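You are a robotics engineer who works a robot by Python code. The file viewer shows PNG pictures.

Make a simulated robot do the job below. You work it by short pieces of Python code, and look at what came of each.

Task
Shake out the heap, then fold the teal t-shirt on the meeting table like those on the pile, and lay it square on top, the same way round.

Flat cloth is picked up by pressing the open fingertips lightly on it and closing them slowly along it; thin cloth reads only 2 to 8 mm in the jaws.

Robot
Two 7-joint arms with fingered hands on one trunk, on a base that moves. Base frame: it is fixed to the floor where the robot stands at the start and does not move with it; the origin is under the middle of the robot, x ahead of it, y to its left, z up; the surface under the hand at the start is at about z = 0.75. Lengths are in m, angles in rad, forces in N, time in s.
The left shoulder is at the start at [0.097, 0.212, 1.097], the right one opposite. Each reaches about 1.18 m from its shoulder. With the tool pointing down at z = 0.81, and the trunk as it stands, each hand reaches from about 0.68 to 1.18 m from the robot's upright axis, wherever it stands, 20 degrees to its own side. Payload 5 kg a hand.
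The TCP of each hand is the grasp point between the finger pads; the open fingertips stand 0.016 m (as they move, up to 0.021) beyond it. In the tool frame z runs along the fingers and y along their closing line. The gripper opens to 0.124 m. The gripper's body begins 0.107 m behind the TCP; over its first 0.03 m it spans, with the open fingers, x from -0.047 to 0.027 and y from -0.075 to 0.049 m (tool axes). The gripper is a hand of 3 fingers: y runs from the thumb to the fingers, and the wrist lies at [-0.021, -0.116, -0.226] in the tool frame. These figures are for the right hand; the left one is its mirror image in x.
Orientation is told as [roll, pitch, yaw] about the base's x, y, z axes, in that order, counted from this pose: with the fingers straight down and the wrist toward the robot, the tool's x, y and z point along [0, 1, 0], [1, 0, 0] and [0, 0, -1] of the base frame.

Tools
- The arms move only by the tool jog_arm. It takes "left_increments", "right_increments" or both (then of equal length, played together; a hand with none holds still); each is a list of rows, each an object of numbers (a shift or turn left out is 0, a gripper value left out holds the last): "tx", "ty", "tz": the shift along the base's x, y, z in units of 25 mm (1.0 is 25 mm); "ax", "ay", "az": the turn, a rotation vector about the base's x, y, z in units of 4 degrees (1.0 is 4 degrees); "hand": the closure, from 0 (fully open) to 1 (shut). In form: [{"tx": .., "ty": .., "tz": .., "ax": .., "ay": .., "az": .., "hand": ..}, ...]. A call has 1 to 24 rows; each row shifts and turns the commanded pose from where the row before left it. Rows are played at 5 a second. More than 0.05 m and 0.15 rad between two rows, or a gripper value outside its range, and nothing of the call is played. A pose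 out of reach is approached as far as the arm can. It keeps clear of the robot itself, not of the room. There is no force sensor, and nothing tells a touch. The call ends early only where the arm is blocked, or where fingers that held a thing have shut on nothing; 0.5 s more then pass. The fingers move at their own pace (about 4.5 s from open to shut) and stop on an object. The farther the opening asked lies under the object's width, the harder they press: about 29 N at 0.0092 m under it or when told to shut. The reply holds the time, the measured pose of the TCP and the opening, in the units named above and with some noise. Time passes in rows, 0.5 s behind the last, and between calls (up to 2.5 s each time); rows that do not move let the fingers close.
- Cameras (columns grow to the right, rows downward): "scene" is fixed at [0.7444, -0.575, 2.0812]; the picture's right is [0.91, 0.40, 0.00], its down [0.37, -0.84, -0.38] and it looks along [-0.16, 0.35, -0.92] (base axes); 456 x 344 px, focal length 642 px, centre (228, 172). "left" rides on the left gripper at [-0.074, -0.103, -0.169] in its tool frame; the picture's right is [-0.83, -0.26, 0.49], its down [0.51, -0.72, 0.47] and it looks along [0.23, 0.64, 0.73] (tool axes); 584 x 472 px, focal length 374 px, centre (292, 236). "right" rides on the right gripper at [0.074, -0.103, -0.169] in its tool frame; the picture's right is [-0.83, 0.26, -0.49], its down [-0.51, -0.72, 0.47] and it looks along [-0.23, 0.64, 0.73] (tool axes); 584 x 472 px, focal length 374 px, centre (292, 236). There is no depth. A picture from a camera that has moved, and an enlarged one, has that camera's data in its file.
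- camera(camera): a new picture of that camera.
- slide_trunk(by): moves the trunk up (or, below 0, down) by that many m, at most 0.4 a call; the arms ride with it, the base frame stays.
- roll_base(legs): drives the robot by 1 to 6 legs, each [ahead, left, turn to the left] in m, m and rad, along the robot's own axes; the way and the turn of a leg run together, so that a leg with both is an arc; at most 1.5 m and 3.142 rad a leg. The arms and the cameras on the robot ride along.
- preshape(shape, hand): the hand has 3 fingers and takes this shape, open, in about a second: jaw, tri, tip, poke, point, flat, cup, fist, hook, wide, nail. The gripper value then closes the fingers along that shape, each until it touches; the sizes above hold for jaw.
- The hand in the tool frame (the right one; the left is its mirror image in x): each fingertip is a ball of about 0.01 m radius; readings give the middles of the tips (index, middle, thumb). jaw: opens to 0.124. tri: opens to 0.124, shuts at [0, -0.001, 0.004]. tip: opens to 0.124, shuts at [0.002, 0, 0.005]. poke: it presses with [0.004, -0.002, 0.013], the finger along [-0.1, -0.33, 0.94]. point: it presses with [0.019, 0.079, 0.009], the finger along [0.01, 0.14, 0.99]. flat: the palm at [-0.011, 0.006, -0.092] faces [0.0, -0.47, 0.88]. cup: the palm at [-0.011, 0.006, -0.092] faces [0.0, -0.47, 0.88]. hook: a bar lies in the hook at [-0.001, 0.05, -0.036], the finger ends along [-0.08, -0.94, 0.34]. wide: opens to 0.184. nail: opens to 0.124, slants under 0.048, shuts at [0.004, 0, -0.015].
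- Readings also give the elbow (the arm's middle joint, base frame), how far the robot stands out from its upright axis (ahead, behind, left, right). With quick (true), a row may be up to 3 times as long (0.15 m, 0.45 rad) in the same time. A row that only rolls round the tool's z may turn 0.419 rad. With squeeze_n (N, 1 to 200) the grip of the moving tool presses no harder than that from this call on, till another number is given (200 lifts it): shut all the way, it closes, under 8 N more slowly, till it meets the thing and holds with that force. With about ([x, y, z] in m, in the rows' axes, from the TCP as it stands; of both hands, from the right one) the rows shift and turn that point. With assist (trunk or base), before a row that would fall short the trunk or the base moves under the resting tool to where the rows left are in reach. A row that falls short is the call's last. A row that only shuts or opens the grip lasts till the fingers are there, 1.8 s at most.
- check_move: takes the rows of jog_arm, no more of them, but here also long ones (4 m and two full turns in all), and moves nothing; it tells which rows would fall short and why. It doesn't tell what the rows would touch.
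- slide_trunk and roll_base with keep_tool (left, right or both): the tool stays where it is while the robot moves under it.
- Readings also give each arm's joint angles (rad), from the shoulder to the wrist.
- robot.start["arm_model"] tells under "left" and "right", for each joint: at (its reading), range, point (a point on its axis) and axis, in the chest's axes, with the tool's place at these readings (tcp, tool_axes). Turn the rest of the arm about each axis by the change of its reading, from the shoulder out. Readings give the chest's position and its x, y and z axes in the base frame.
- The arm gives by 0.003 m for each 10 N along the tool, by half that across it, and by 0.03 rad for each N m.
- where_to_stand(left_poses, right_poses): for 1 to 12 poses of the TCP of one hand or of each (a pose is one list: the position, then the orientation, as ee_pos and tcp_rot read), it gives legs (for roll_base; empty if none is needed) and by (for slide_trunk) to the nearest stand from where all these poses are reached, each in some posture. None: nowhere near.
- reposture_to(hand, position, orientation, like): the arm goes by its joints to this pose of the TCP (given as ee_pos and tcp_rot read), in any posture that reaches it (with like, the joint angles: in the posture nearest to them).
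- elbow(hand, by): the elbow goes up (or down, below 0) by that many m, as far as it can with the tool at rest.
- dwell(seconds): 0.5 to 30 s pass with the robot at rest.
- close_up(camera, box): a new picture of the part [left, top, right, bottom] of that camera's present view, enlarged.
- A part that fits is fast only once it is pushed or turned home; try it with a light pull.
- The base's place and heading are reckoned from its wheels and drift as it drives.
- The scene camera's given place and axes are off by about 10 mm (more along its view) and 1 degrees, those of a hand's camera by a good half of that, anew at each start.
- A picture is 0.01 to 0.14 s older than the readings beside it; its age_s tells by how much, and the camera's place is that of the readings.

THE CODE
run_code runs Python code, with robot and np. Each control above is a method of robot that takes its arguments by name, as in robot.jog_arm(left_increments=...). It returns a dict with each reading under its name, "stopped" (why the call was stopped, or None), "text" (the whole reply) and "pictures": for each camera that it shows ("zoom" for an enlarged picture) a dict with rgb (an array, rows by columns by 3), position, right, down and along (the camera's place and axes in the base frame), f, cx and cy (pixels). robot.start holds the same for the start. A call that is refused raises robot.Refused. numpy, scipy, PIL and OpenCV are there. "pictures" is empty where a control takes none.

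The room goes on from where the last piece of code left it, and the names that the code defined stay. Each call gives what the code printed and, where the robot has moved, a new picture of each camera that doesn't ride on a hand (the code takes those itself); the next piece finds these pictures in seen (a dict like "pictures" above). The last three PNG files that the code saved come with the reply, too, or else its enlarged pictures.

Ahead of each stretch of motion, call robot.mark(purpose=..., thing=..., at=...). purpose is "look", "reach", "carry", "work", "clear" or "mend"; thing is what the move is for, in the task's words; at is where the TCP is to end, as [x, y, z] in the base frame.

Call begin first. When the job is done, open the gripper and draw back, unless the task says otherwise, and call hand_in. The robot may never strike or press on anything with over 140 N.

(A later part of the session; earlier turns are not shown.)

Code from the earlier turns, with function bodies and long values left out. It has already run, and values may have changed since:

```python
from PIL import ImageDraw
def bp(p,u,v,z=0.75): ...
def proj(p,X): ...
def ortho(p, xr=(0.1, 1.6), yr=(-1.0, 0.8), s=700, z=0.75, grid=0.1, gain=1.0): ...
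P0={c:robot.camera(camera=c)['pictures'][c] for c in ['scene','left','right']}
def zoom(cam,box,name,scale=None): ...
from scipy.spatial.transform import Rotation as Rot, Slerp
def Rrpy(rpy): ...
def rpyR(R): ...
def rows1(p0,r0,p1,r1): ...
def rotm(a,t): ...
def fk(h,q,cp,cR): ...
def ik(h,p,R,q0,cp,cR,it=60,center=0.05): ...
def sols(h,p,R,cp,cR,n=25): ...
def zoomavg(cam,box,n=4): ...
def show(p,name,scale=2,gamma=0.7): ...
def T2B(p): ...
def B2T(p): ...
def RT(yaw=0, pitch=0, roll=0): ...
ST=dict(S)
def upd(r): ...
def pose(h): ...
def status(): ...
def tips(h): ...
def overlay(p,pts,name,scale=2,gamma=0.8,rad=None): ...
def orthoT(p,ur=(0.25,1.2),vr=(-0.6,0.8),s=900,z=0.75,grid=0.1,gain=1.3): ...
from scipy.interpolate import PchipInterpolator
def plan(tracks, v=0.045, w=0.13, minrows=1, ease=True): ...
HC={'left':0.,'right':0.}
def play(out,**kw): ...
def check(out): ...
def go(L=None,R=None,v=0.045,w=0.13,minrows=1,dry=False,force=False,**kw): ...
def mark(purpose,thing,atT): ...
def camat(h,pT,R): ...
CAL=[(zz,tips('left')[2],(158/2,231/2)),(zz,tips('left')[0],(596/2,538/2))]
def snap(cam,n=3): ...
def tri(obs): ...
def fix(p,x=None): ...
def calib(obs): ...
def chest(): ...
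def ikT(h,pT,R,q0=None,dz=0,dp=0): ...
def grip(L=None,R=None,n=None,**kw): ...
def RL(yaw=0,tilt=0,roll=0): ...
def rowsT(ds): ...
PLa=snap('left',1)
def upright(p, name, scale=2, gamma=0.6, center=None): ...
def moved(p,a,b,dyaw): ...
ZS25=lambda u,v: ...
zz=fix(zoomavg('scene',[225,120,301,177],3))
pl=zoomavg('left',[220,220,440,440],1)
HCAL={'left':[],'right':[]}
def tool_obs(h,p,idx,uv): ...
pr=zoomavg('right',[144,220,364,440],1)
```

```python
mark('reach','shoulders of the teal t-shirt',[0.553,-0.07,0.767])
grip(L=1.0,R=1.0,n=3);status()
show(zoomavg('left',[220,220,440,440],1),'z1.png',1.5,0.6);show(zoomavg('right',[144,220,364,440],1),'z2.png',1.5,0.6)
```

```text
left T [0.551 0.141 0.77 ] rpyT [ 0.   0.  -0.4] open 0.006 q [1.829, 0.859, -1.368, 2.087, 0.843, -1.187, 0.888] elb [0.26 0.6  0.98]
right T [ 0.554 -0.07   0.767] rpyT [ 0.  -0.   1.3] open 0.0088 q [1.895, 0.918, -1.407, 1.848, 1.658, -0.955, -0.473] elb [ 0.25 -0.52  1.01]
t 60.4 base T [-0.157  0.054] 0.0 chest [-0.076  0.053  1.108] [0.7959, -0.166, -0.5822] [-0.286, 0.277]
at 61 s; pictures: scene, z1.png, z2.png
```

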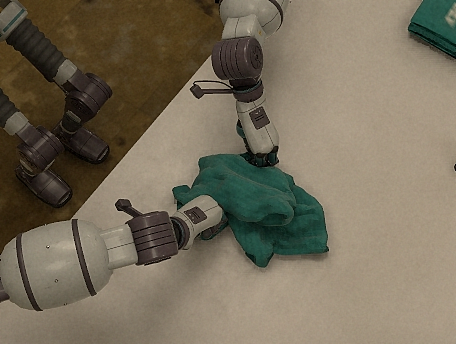

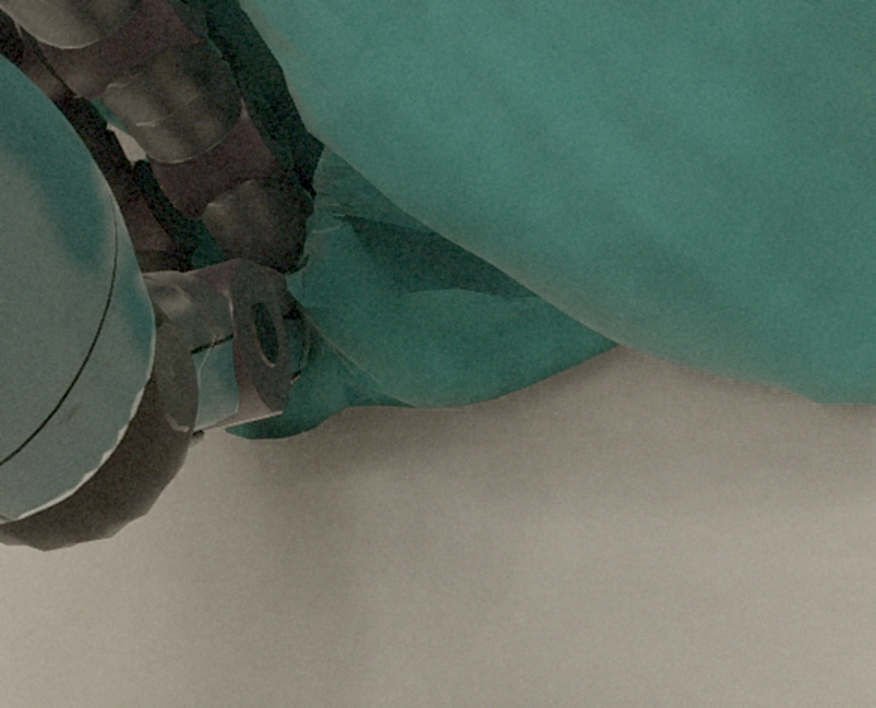

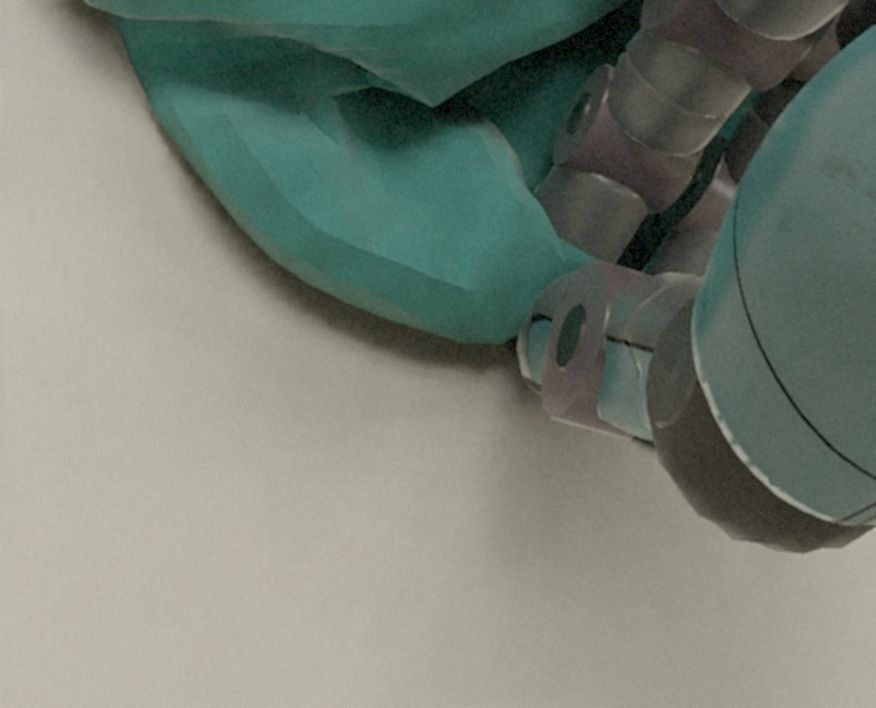

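```python
mark('work','teal t-shirt: lift by the shoulders',[0.55,-0.10,1.05])
go(L=[([0.551,0.15,0.85],RL(-0.35)),([0.55,0.21,1.05],RL(-0.15,0.2))],R=[([0.553,-0.072,0.85],RL(1.05)),([0.55,-0.10,1.05],RL(0.2,0.2))],v=0.04)
status()
show(snap('left',1),'z1.png',1.7,0.6);show(snap('right',1),'z2.png',1.7,0.6)
show(zoomavg('scene',[130,60,350,260],1),'z3.png',2.3,0.6)
```

```text
left T [0.549 0.21  1.043] rpyT [ 0.01 -0.19 -0.15] open 0.0015 q [2.143, 0.972, -1.148, 2.211, 1.044, -1.475, 1.023] elb [0.24 0.64 1.1 ]
right T [ 0.549 -0.1    1.049] rpyT [-0.01 -0.2   0.2 ] open 0.002 q [2.265, 0.998, -1.281, 2.203, 1.094, -1.377, 1.018] elb [ 0.23 -0.54  1.13]
t 64.5 base T [-0.157  0.053] 0.0 chest [-0.075  0.053  1.108] [0.7952, -0.1659, -0.5832] [-0.286, 0.277]
at 66 s; pictures: scene, z1.png, z2.png, z3.png
```

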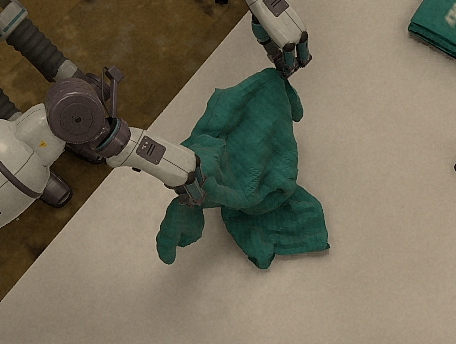

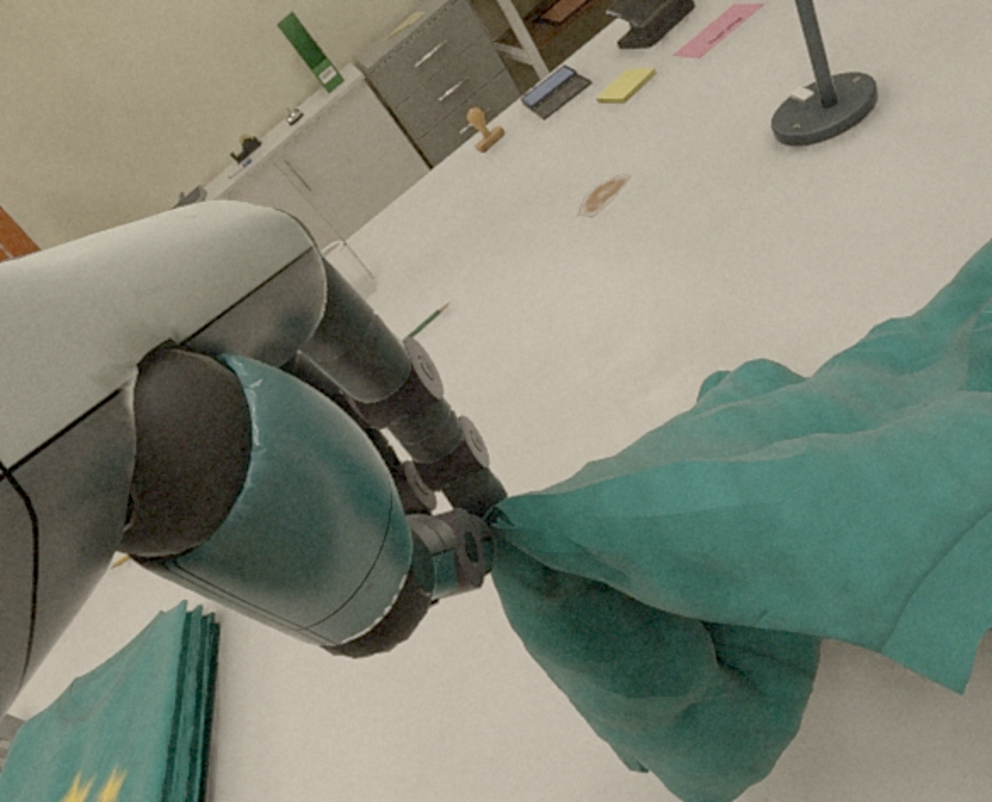

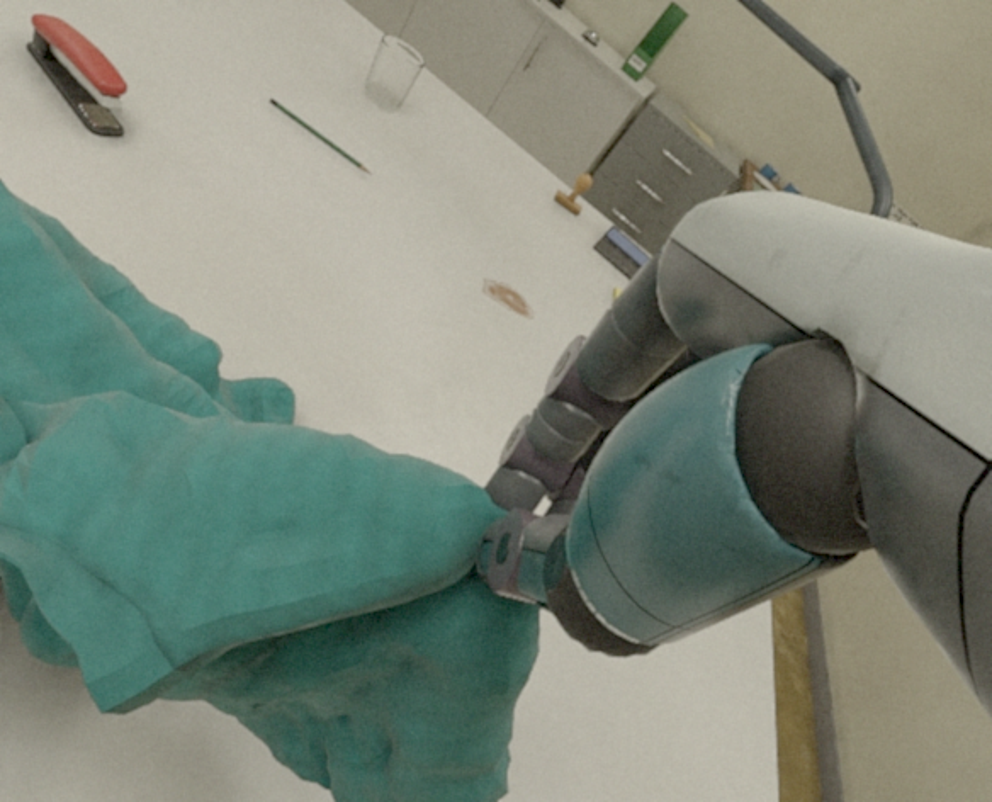

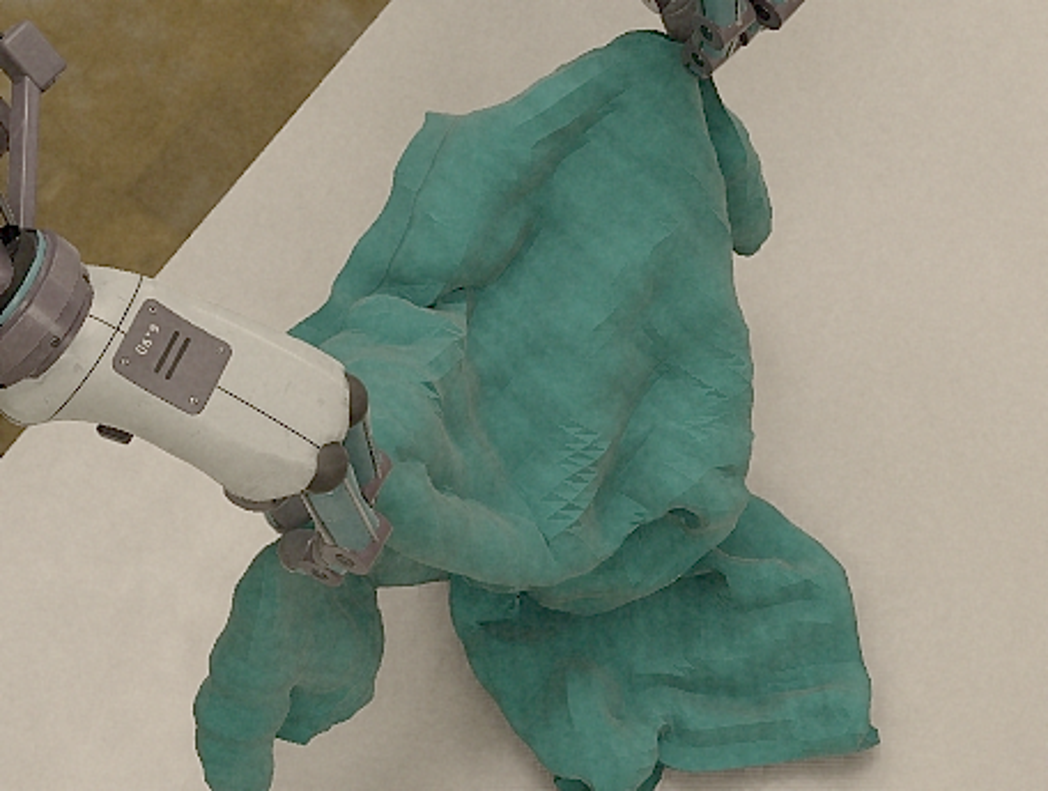

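```python
CMD={h:pose(h) for h in ['left','right']}
_pose=pose
def cmdpose(h):
    p,R=_pose(h);c,Rc=CMD[h]
    if np.linalg.norm(p-c)>0.02 or Rot.from_matrix(R@Rc.T).magnitude()>0.08: CMD[h]=(p,R)
    return CMD[h]
def resync():
    for h in CMD: CMD[h]=_pose(h)
import inspect
def plan(tracks,v=0.045,w=0.13,minrows=1,ease=True):
    W={}
    for h,t in tracks.items():
        p,R=cmdpose(h);P=[p];Rs=[R];C=[HC[h]]
        for wp in t:
            P.append(P[-1] if wp[0] is None else T2B(wp[0]));Rs.append(Rs[-1] if wp[1] is None else wp[1]);C.append(C[-1] if len(wp)<3 or wp[2] is None else wp[2])
        W[h]=(np.array(P),Rot.from_matrix(np.array(Rs)),np.array(C,float))
    d=np.max([np.maximum(np.linalg.norm(np.diff(P,axis=0),axis=1)/v,(Rs[1:]*Rs[:-1].inv()).magnitude()/w) for P,Rs,C in W.values()],0)+1e-3
    s=np.r_[0,np.cumsum(d)]
    n=max(minrows,int(np.ceil(s[-1])))
    while True:
        wt=np.ones(n)
        if ease and n>=5: wt[0]=wt[-1]=0.5
        ss=np.clip(np.r_[0,np.cumsum(wt)]/wt.sum()*s[-1],0,s[-1])
        out={};ok=True
        for h,(P,Rs,C) in W.items():
            pp=PchipInterpolator(s,P)(ss) if len(s)>2 else P[0]+(P[1]-P[0])*(ss/s[-1])[:,None]
            rr=Slerp(s,Rs)(ss);cc=np.interp(ss,s,C)
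            dp=np.diff(pp,axis=0);dr=(rr[1:]*rr[:-1].inv()).as_rotvec()
            if np.linalg.norm(dp,axis=1).max()>v*1.08 or np.linalg.norm(dr,axis=1).max()>w*1.1: ok=False
            rows=[]
            for i in range(n):
                a=dp[i]/0.025;b=dr[i]/np.radians(4)
                r=dict(tx=float(a[0]),ty=float(a[1]),tz=float(a[2]),ax=float(b[0]),ay=float(b[1]),az=float(b[2]))
                if abs(cc[i+1]-cc[i])>1e-9: r['hand']=float(np.clip(cc[i+1],0,1))
                rows.append(r)
            out[h]=rows
        if ok: return out
        n+=1
def play(out,**kw):
    n=len(next(iter(out.values())));k=int(np.ceil(n/24));m=int(np.ceil(n/k))
    for i in range(0,n,m):
        r=upd(robot.jog_arm(**{h+'_increments':rows[i:i+m] for h,rows in out.items()},**kw))
        for h,rows in out.items():
            p,R=CMD[h]
            for x in rows[i:i+m]:
                if 'hand' in x: HC[h]=x['hand']
                p=p+0.025*np.array([x.get(a,0) for a in('tx','ty','tz')]);R=Rot.from_rotvec(np.radians(4)*np.array([x.get(a,0) for a in('ax','ay','az')],float)).as_matrix()@R
            CMD[h]=(p,R)
        if r.get('stopped') or 'short' in r['text']:
            print(r['text'][:500]);resync();raise RuntimeError('cut short')
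    return r
mark('work','teal t-shirt: lift by the shoulders',[0.56,-0.13,1.48])
go(L=[([0.56,0.24,1.48],RL(-0.15,0.55))],R=[([0.56,-0.13,1.48],RL(0.15,0.55))],v=0.04)
status()
show(snap('left',1),'z1.png',1.7,0.6);show(snap('right',1),'z2.png',1.7,0.6)
show(snap('scene',1),'z3.png',2.3,0.6)
```

```text
left T [0.56 0.24 1.48] rpyT [ 0.   -0.55 -0.15] open 0.0015 q [2.649, 0.756, -0.939, 1.714, 1.176, -1.613, 0.707] elb [0.26 0.57 1.28]
right T [ 0.56  -0.13   1.481] rpyT [-0.   -0.55  0.15] open 0.002 q [2.695, 0.773, -1.011, 1.714, 1.204, -1.569, 0.728] elb [ 0.25 -0.47  1.29]
t 69.9 base T [-0.157  0.053] 0.0 chest [-0.075  0.053  1.109] [0.7958, -0.166, -0.5823] [-0.286, 0.277]
at 72 s; pictures: scene, z1.png, z2.png, z3.png
```

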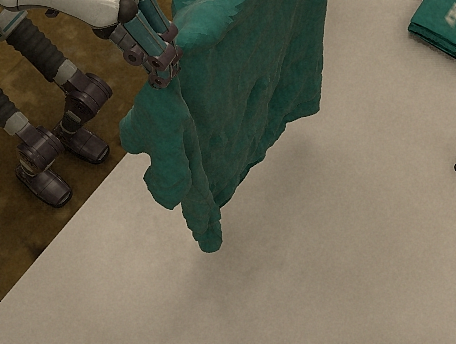

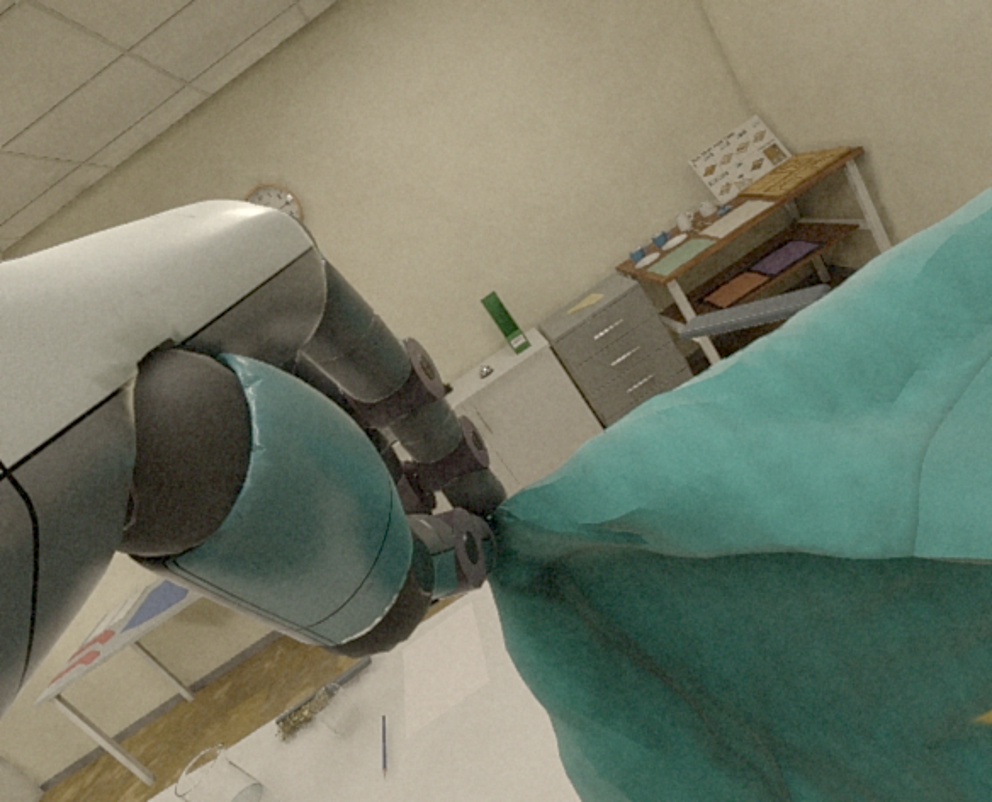

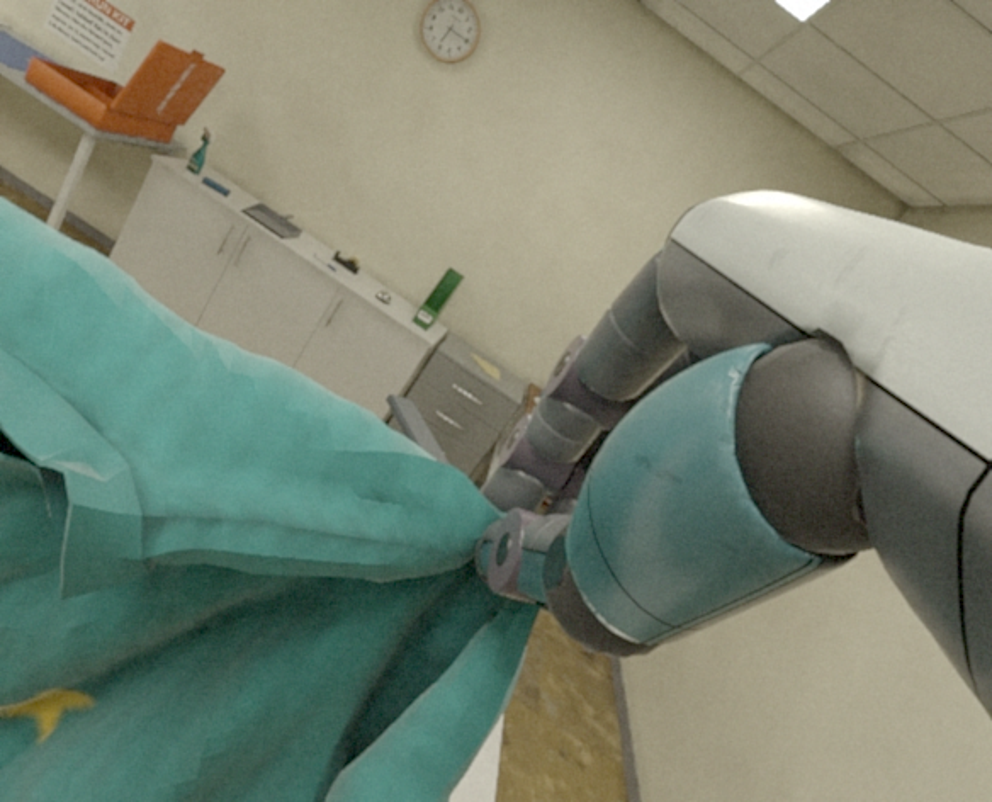

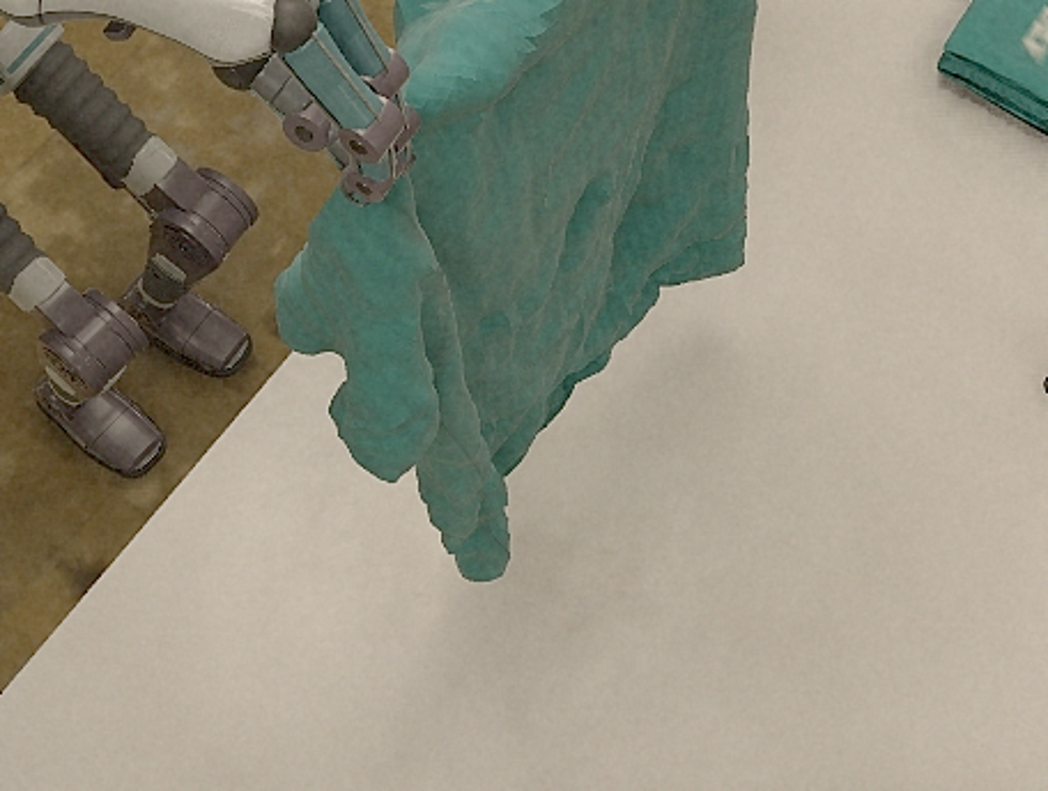

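```python
pl=snap('left',1);pr=snap('right',1)
print('lamp head',tri([(pl,(686/1.7,328/1.7)),(pr,(393/1.7,402/1.7))]))
print('lamp bend',tri([(PLa,(265,190)),(P0['right'],(282,0))]))
for h,sg in [('left',1),('right',-1)]:
    q=ST[h+'_joint angles']
    for u,z,t in [(0.95,1.42,0.8),(0.93,1.3,0.7),(0.7,1.05,0.4),(0.45,0.83,0.1),(0.37,0.78,0.0),(0.37,0.78,-0.2)]:
        o=ikT(h,[u,0.055+sg*0.19,z],RL(-sg*0.15,t),q);q=o[0];print(h,u,z,o)
Ls=[([0.94,0.245,1.46],RL(-0.15,0.8)),([0.93,0.245,1.33],RL(-0.15,0.7)),([0.7,0.245,1.06],RL(-0.15,0.45)),([0.45,0.245,0.83],RL(-0.2,0.15)),([0.37,0.245,0.785],RL(-0.3,0.0))]
Rs=[([0.94,-0.135,1.46],RL(0.15,0.8)),([0.93,-0.135,1.33],RL(0.15,0.7)),([0.7,-0.135,1.06],RL(0.15,0.45)),([0.45,-0.135,0.83],RL(0.2,0.15)),([0.37,-0.135,0.785],RL(0.3,0.0))]
go(L=Ls,R=Rs,dry=True)
show(zoomavg('scene',[170,80,340,260],1),'z3.png',2.3,0.6)
```

```text
lamp head (array([ 1.376, -0.038,  1.179]), [0.0087, 0.0087])
lamp bend (array([ 1.019, -0.252,  1.06 ]), [0.0871, 0.0871])
left 0.95 1.42 (array([ 2.36,  0.32, -0.71,  0.85,  0.72, -0.91,  0.19]), np.float64(0.0), np.float64(0.6), array([0.39, 0.39, 1.2 ]))
left 0.93 1.3 (array([ 2.15,  0.4 , -0.66,  1.12,  0.65, -1.03,  0.28]), np.float64(0.0), np.float64(0.8), array([0.39, 0.43, 1.11]))
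left 0.7 1.05 (array([ 1.85,  0.84, -0.87,  1.94,  0.77, -1.3 ,  0.76]), np.float64(0.0), np.float64(0.58), array([0.27, 0.6 , 1.01]))
left 0.45 0.83 (array([ 1.62,  1.15, -1.1 ,  2.45,  0.72, -1.35,  1.11]), np.float64(0.0), np.float64(0.06), array([0.14, 0.69, 0.99]))
left 0.37 0.78 (array([ 1.57,  1.22, -1.2 ,  2.51,  0.68, -1.37,  1.2 ]), np.float64(0.035), np.float64(0.0), array([0.11, 0.7 , 0.99]))
left 0.37 0.78 (array([ 1.76,  1.16, -1.31,  2.47,  0.95, -1.43,  1.16]), np.float64(0.0), np.float64(0.04), array([0.15, 0.69, 1.01]))
right 0.95 1.42 (array([ 2.37,  0.32, -0.73,  0.84,  0.73, -0.9 ,  0.21]), np.float64(0.0), np.float64(0.6), array([ 0.39, -0.29,  1.21]))
right 0.93 1.3 (array([ 2.16,  0.4 , -0.67,  1.12,  0.65, -1.02,  0.29]), np.float64(0.0), np.float64(0.8), array([ 0.39, -0.32,  1.11]))
right 0.7 1.05 (array([ 1.86,  0.84, -0.88,  1.93,  0.76, -1.3 ,  0.76]), np.float64(0.0), np.float64(0.58), array([ 0.27, -0.5 ,  1.01]))
right 0.45 0.83 (array([ 1.63,  1.14, -1.11,  2.45,  0.72, -1.36,  1.12]), np.float64(0.0), np.float64(0.06), array([ 0.14, -0.58,  0.99]))
right 0.37 0.78 (array([ 1.58,  1.2 , -1.21,  2.51,  0.67, -1.38,  1.21]), np.float64(0.0341), np.float64(0.0), array([ 0.11, -0.59,  0.99]))
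right 0.37 0.78 (array([ 1.77,  1.15, -1.32,  2.47,  0.95, -1.43,  1.16]), np.float64(0.0), np.float64(0.04), array([ 0.15, -0.58,  1.01]))
rows 47 left hand would fall short: row 23, 24 (row 23: joint 4 at its end (1 is at the shoulder); short by 0.029 m and 0.052 rad; the last pose is in reach with the trunk moved by 0.05 m; with assist the robot looks for a place from which the rows are in reach)
right hand would fall short: row 23, 24 (row 23: joint 4 at its end (1 is at the shoulder); short by 0.028 m and 0.052 rad; the last pose is in reach with the trunk moved by 0.05 m; with assist the robot looks for a place from which the rows are in reach)
at 73 s; pictures: scene, z3.png
```

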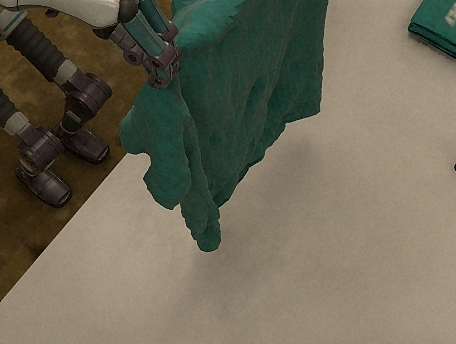

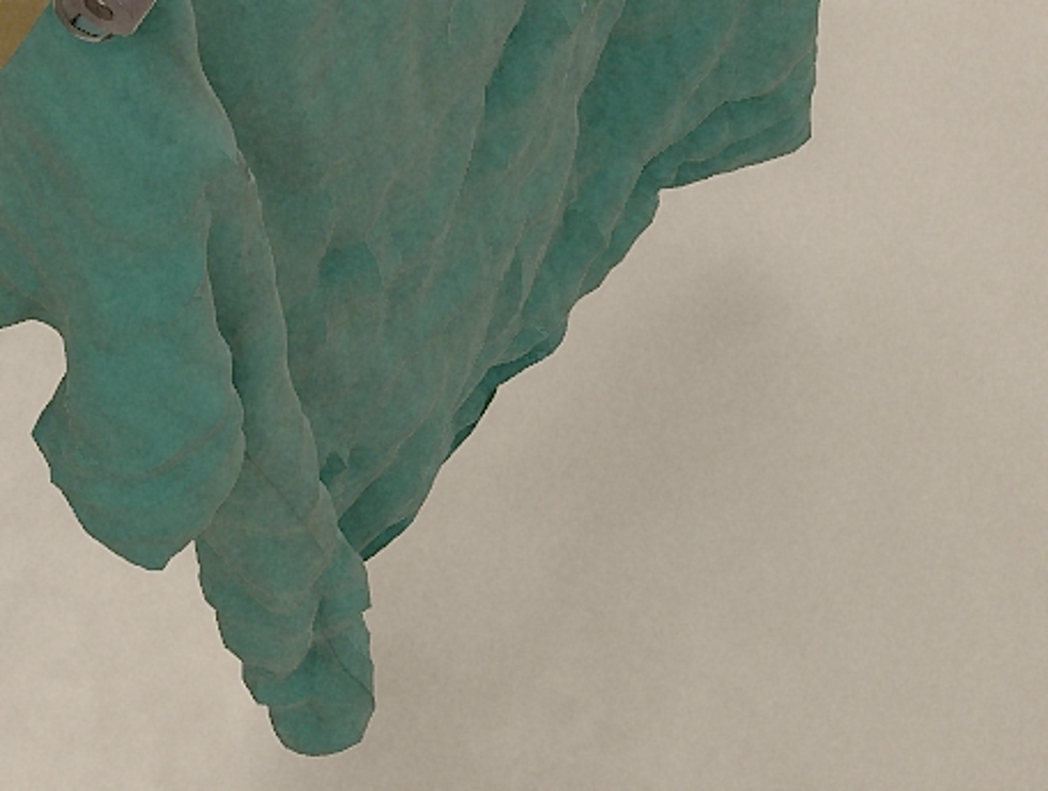

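```python
mark('work','teal t-shirt: shake out',[0.66,-0.12,1.48])
go(L=[([0.66,0.265,1.50],RL(-0.15,0.6))],R=[([0.66,-0.12,1.50],RL(0.15,0.6))],v=0.035)
ds=[(0.02,0,0.07),(-0.02,0,-0.09),(0,0,0),(0.02,0,0.09),(-0.02,0,-0.09),(0,0,0)]
r=play({'left':rowsT(ds),'right':rowsT(ds)},quick=True);status()
```

```text
left T [0.661 0.264 1.479] rpyT [-0.   -0.6  -0.15] open 0.0015 q [2.592, 0.721, -0.976, 1.532, 1.094, -1.431, 0.583] elb [0.28 0.56 1.26]
right T [ 0.662 -0.119  1.48 ] rpyT [ 0.   -0.6   0.15] open 0.002 q [2.642, 0.688, -1.058, 1.534, 1.103, -1.407, 0.651] elb [ 0.28 -0.44  1.28]
t 77.9 base T [-0.158  0.054] 0.0 chest [-0.075  0.053  1.109] [0.796, -0.1661, -0.582] [-0.286, 0.277]
at 78 s; pictures: scene
```

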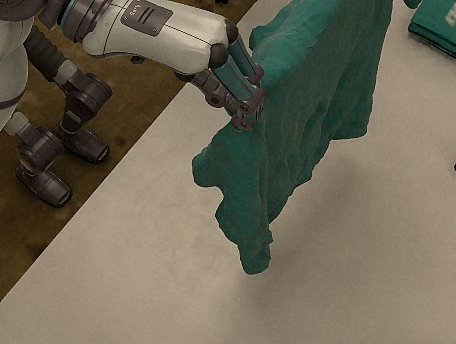

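```python
show(snap('left',1),'z1.png',1.7,0.6);show(snap('right',1),'z2.png',1.7,0.6)
show(snap('scene',1),'z3.png',2.3,0.6)
```

```text
at 80 s; pictures: z1.png, z2.png, z3.png
```

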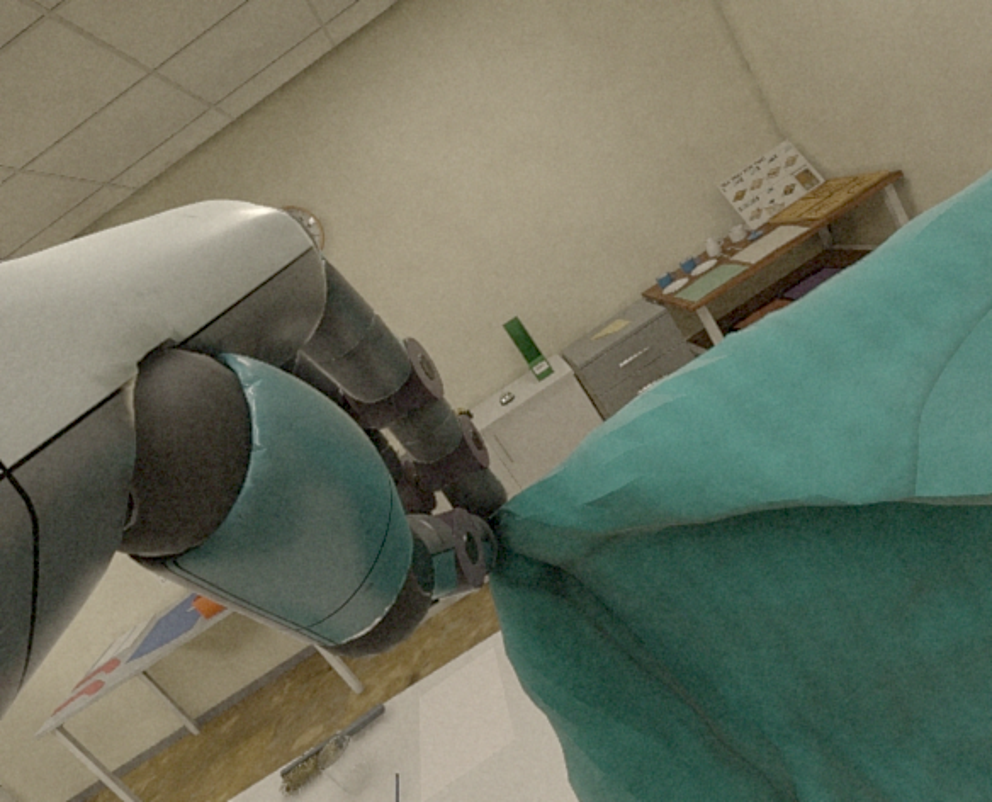

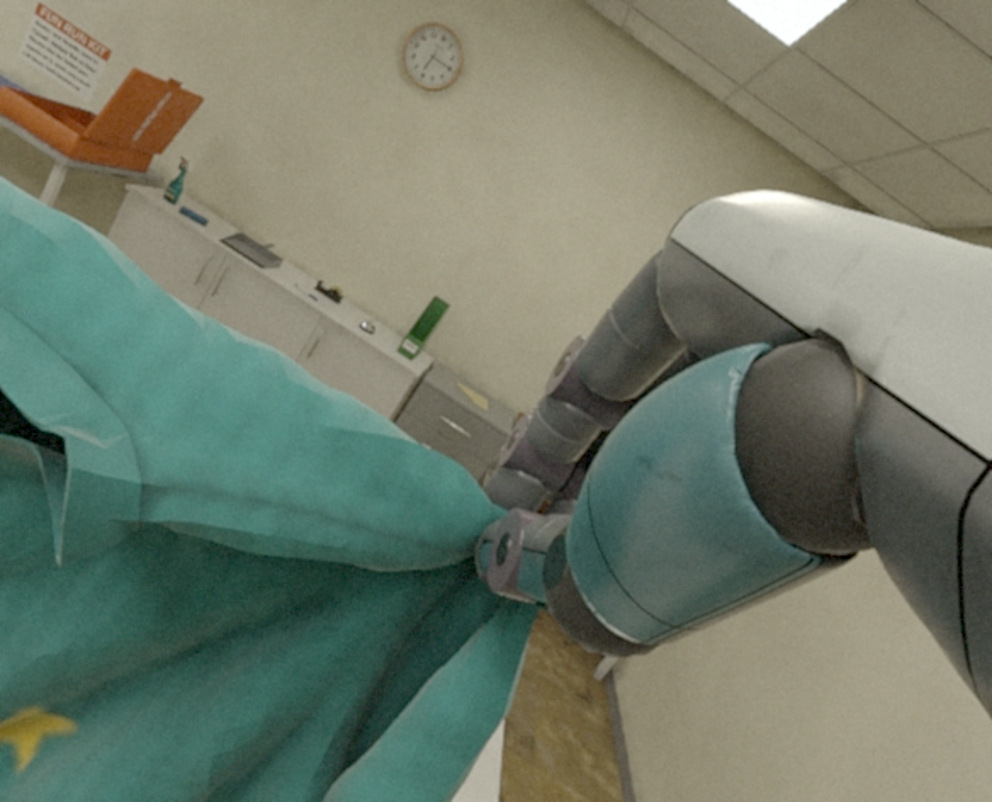

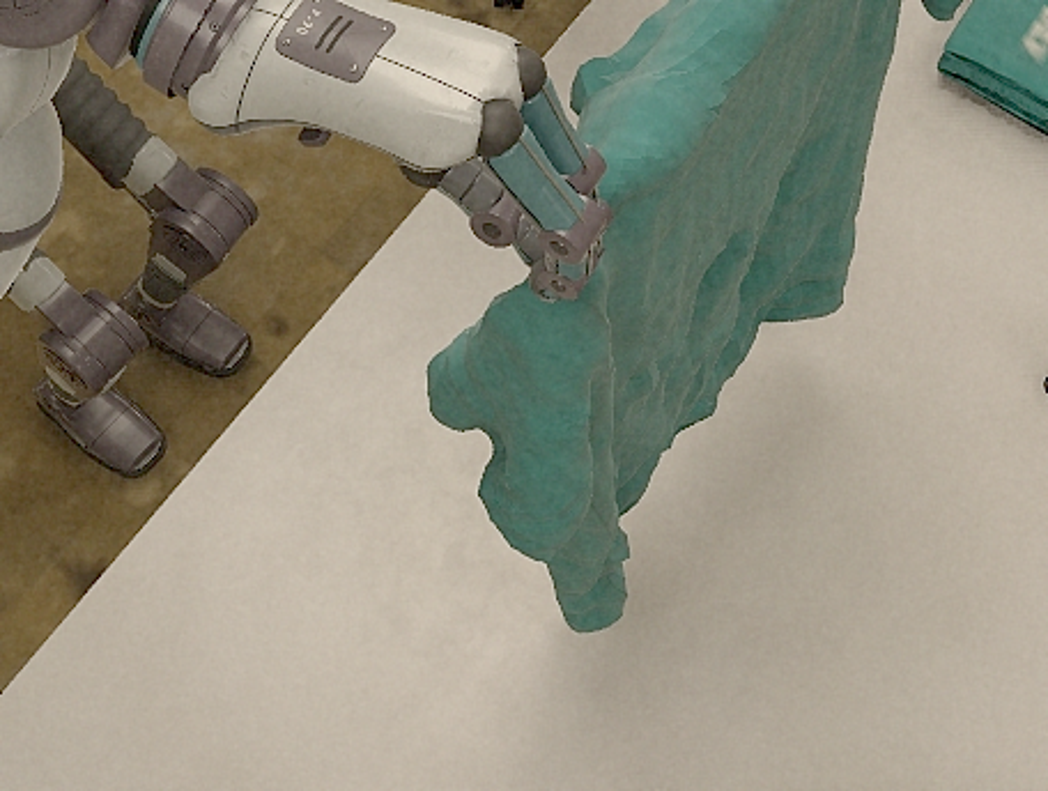

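```python
pl=snap('left',2);pr=snap('right',2);ps=fix(zoomavg('scene',[200,0,380,136],2))
def epi(p,uv,q,name,scale,zs):
    im=show(q,name,scale,0.6);d=ImageDraw.Draw(im)
    dd=p['along']+p['right']*(uv[0]-p['cx'])/p['f']+p['down']*(uv[1]-p['cy'])/p['f']
    for t in zs:
        X=p['position']+t*dd;u,v=proj(q,X)*scale;d.ellipse([u-2,v-2,u+2,v+2],fill=(255,0,0));d.text((u+3,v),'%.2f'%t)
        print(round(t,3),B2T(X).round(3))
    im.save(name)
epi(pr,(60/1.7,565/1.7),ps,'z1.png',2.3,np.arange(0.1,0.2,0.02))
for z in (0.8,0.85,0.9): print(z,B2T(bp(fix(snap('scene',1)),842/2.3,310/2.3,z)),B2T(bp(fix(snap('scene',1)),595/2.3,630/2.3,z)))
```

```text
0.1 [ 0.56  -0.041  1.478]
0.12 [ 0.577 -0.034  1.462]
0.14 [ 0.594 -0.027  1.445]
0.16 [ 0.611 -0.02   1.429]
0.18 [ 0.629 -0.013  1.412]
0.8 [0.735 0.323 0.8  ] [ 0.716 -0.087  0.8  ]
0.85 [0.739 0.293 0.85 ] [ 0.721 -0.1    0.85 ]
0.9 [0.743 0.264 0.9  ] [ 0.726 -0.114  0.9  ]
at 80 s; pictures: z1.png
```

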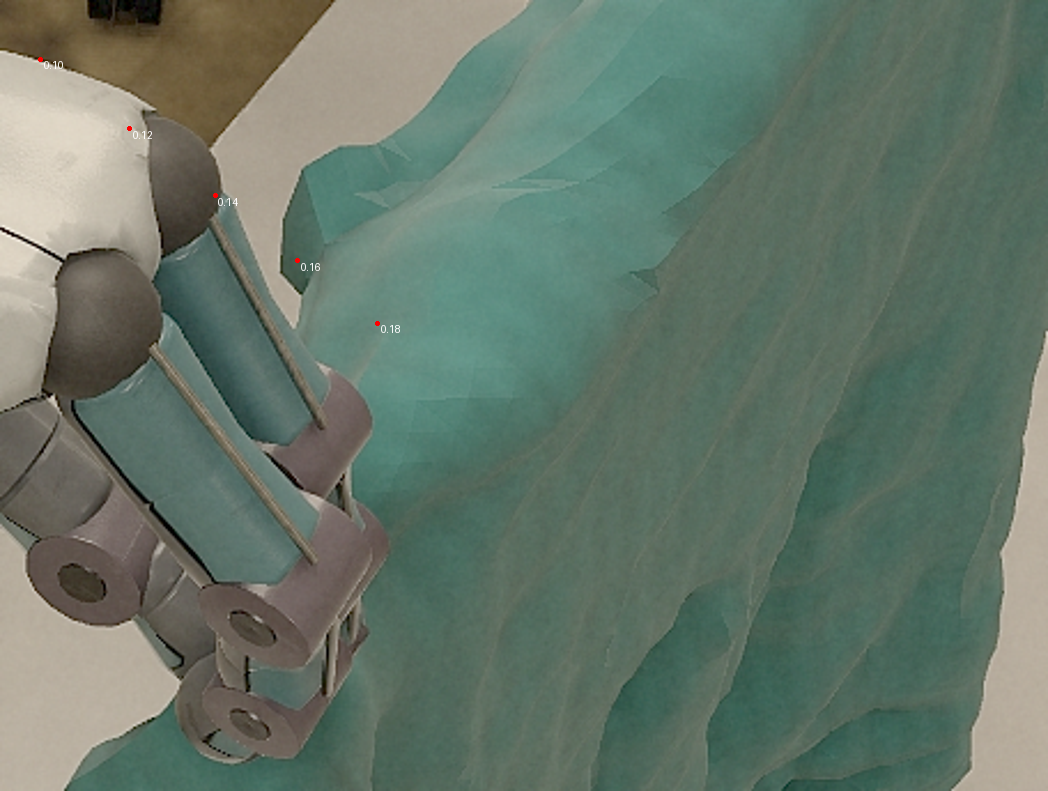

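```python
vl,vr=0.28,-0.11
path=[(0.80,1.47,0.15,0.7),(0.94,1.43,0.15,0.8),(0.90,1.33,0.15,0.7),(0.70,1.08,0.2,0.45),(0.50,0.89,0.35,0.15),(0.375,0.825,0.5,-0.15),(0.39,0.778,0.5,-0.12)]
Ls=[([u,vl,z],RL(-y,t)) for u,z,y,t in path];Rs=[([u,vr,z],RL(y,t)) for u,z,y,t in path]
go(L=Ls,R=Rs,dry=True)
for h,W in [('left',Ls),('right',Rs)]:
    q=ST[h+'_joint angles']
    for p,R in W:
        o=ikT(h,p,R,q);q=o[0];print(h,p,o)
```

```text
rows 33 every row is in reach
left [0.8, 0.28, 1.47] (array([ 2.38,  0.51, -0.68,  1.25,  0.8 , -1.29,  0.32]), np.float64(0.0), np.float64(0.59), array([0.36, 0.48, 1.21]))
left [0.94, 0.28, 1.43] (array([ 2.33,  0.32, -0.55,  0.86,  0.67, -0.97,  0.1 ]), np.float64(0.0), np.float64(0.63), array([0.39, 0.4 , 1.19]))
left [0.9, 0.28, 1.33] (array([ 2.15,  0.43, -0.56,  1.18,  0.65, -1.12,  0.23]), np.float64(0.0), np.float64(0.82), array([0.39, 0.44, 1.11]))
left [0.7, 0.28, 1.08] (array([ 1.79,  0.87, -0.73,  1.93,  0.83, -1.25,  0.62]), np.float64(0.0), np.float64(0.59), array([0.25, 0.62, 1.  ]))
left [0.5, 0.28, 0.89] (array([ 1.56,  1.2 , -0.86,  2.32,  0.98, -1.17,  0.73]), np.float64(0.0), np.float64(0.19), array([0.11, 0.7 , 1.  ]))
left [0.375, 0.28, 0.825] (array([ 1.62,  1.29, -1.04,  2.45,  1.17, -1.27,  0.64]), np.float64(0.0), np.float64(0.06), array([0.09, 0.72, 1.02]))
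left [0.39, 0.28, 0.778] (array([ 1.55,  1.28, -1.09,  2.41,  1.04, -1.17,  0.64]), np.float64(0.0), np.float64(0.1), array([0.08, 0.71, 1.01]))
right [0.8, -0.11, 1.47] (array([ 2.39,  0.43, -0.72,  1.26,  0.75, -1.31,  0.4 ]), np.float64(0.0), np.float64(0.57), array([ 0.37, -0.34,  1.21]))
right [0.94, -0.11, 1.43] (array([ 2.34,  0.26, -0.6 ,  0.87,  0.61, -0.97,  0.19]), np.float64(0.0), np.float64(0.63), array([ 0.4 , -0.26,  1.2 ]))
right [0.9, -0.11, 1.33] (array([ 2.16,  0.36, -0.62,  1.19,  0.59, -1.13,  0.32]), np.float64(0.0), np.float64(0.77), array([ 0.4 , -0.31,  1.11]))
right [0.7, -0.11, 1.08] (array([ 1.86,  0.79, -0.83,  1.94,  0.76, -1.3 ,  0.72]), np.float64(0.0), np.float64(0.58), array([ 0.28, -0.48,  1.  ]))
right [0.5, -0.11, 0.89] (array([ 1.71,  1.08, -1.03,  2.34,  0.9 , -1.26,  0.86]), np.float64(0.0), np.float64(0.18), array([ 0.17, -0.57,  1.  ]))
right [0.375, -0.11, 0.825] (array([ 1.79,  1.14, -1.22,  2.46,  1.1 , -1.34,  0.81]), np.float64(0.0), np.float64(0.05), array([ 0.16, -0.58,  1.02]))
right [0.39, -0.11, 0.778] (array([ 1.69,  1.14, -1.25,  2.43,  0.97, -1.25,  0.8 ]), np.float64(0.0), np.float64(0.09), array([ 0.15, -0.58,  1.  ]))
at 80 s; pictures: scene
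```

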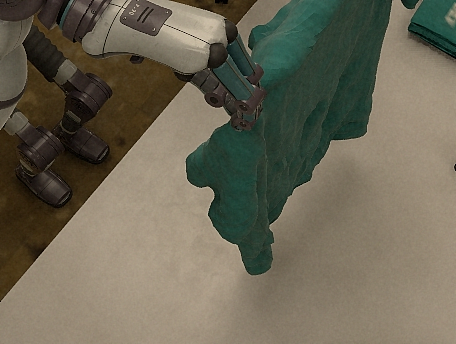

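```python
mark('carry','teal t-shirt: lay flat, face down',[0.58,-0.11,0.965])
path=[(0.80,1.47,0.15,0.7),(0.94,1.43,0.15,0.8),(0.90,1.33,0.15,0.7),(0.70,1.08,0.2,0.45),(0.58,0.965,0.28,0.27)]
Ls=[([u,vl,z],RL(-y,t)) for u,z,y,t in path];Rs=[([u,vr,z],RL(y,t)) for u,z,y,t in path]
go(L=Ls,R=Rs,v=0.045);status()
show(snap('left',1),'z1.png',1.7,0.6);show(snap('right',1),'z2.png',1.7,0.6)
show(snap('scene',1),'z3.png',2.3,0.6)
```

```text
left T [0.58  0.279 0.966] rpyT [ 0.   -0.27 -0.28] open 0.0015 q [1.915, 1.159, -1.112, 2.185, 0.97, -1.117, 0.805] elb [0.16 0.69 1.05]
right T [ 0.58  -0.11   0.966] rpyT [ 0.   -0.27  0.28] open 0.002 q [2.026, 1.049, -1.241, 2.197, 0.906, -1.171, 0.934] elb [ 0.21 -0.56  1.06]
t 88.0 base T [-0.157  0.053] 0.0 chest [-0.075  0.053  1.108] [0.7955, -0.1659, -0.5828] [-0.286, 0.277]
at 89 s; pictures: scene, z1.png, z2.png, z3.png
```

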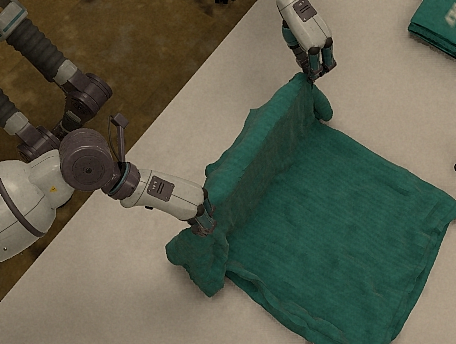

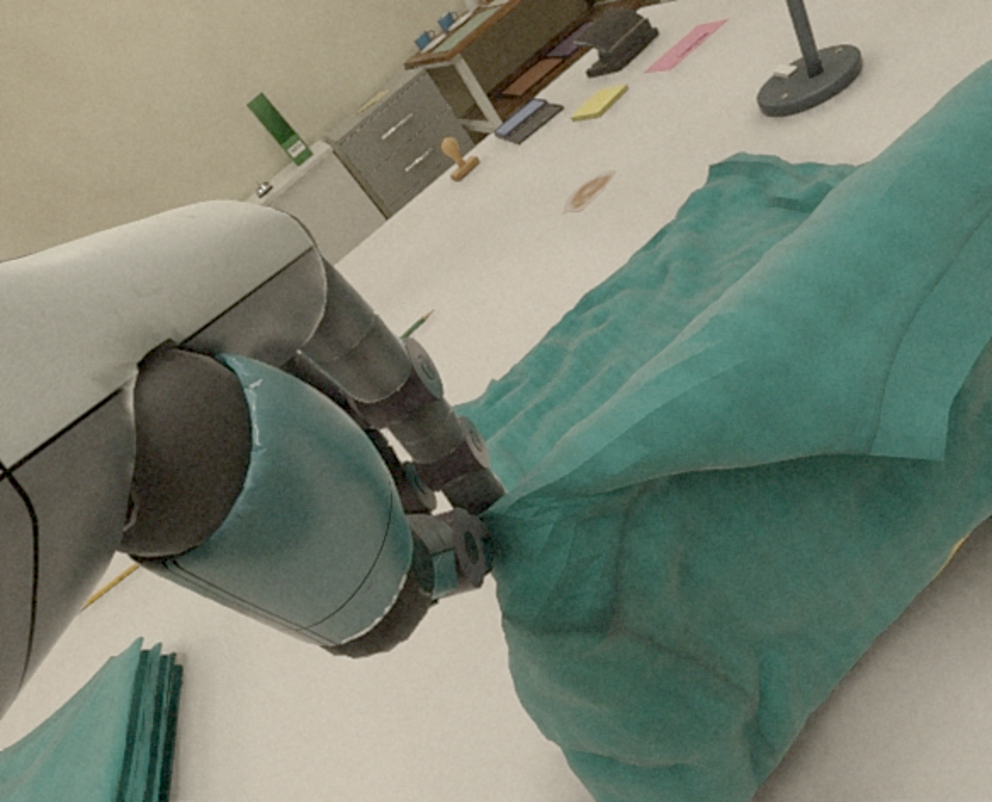

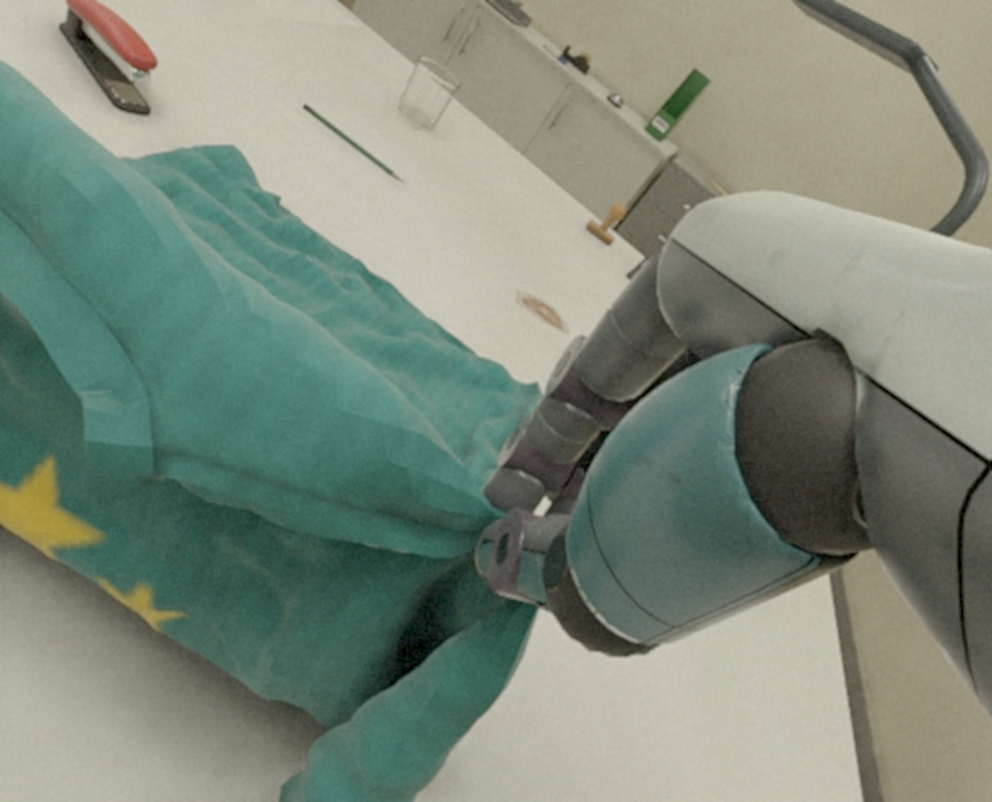

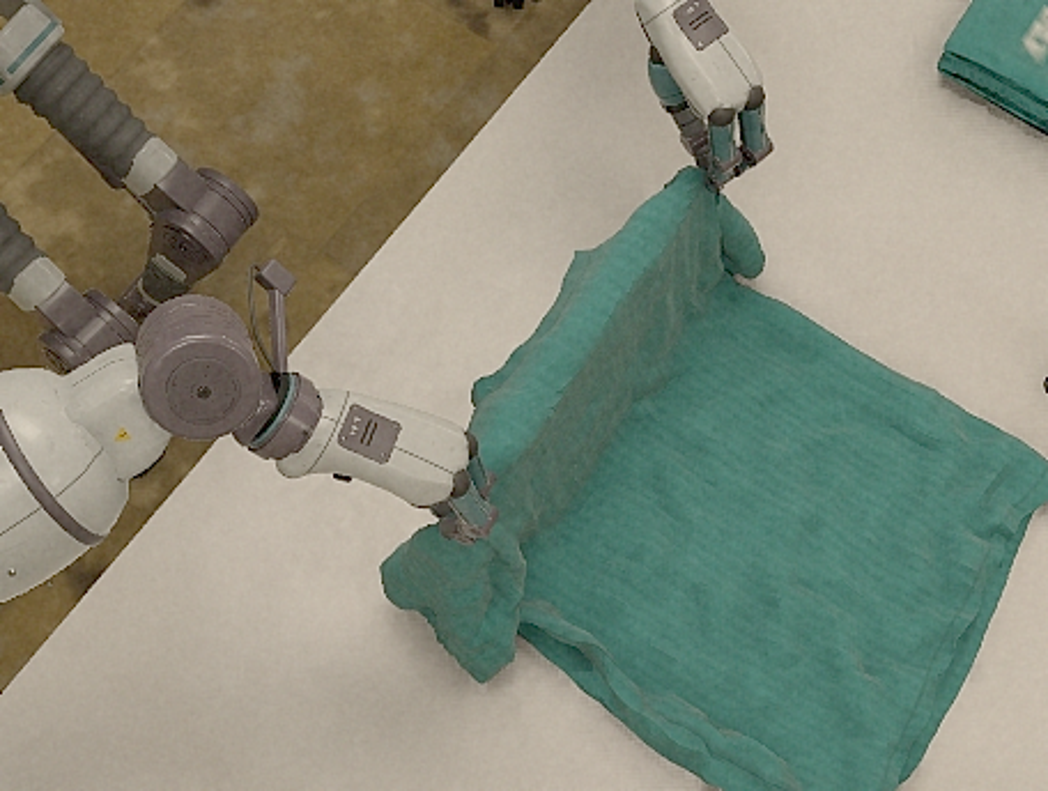

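```python
mark('carry','teal t-shirt: lay flat, face down',[0.39,-0.11,0.778])
path=[(0.48,0.88,0.38,0.12),(0.372,0.822,0.5,-0.15),(0.385,0.778,0.5,-0.12)]
Ls=[([u,vl,z],RL(-y,t)) for u,z,y,t in path];Rs=[([u,vr,z],RL(y,t)) for u,z,y,t in path]
go(L=Ls,R=Rs,v=0.035);status()
show(snap('left',1),'z1.png',1.7,0.6);show(snap('right',1),'z2.png',1.7,0.6)
orthoT(fix(snap('scene')),(0.25,1.15),(-0.45,0.55),1100,z=0.755,gain=1.5).save('z3.png')
```

```text
left T [0.385 0.279 0.779] rpyT [-0.    0.12 -0.5 ] open 0.0015 q [1.724, 1.307, -1.288, 2.423, 1.049, -1.122, 0.677] elb [0.09 0.72 1.03]
right T [ 0.386 -0.11   0.778] rpyT [0.01 0.12 0.5 ] open 0.002 q [1.826, 1.157, -1.398, 2.435, 0.974, -1.199, 0.834] elb [ 0.15 -0.58  1.02]
t 91.2 base T [-0.157  0.053] 0.0 chest [-0.075  0.053  1.109] [0.7957, -0.1659, -0.5825] [-0.286, 0.277]
at 91 s; pictures: scene, z1.png, z2.png, z3.png
```

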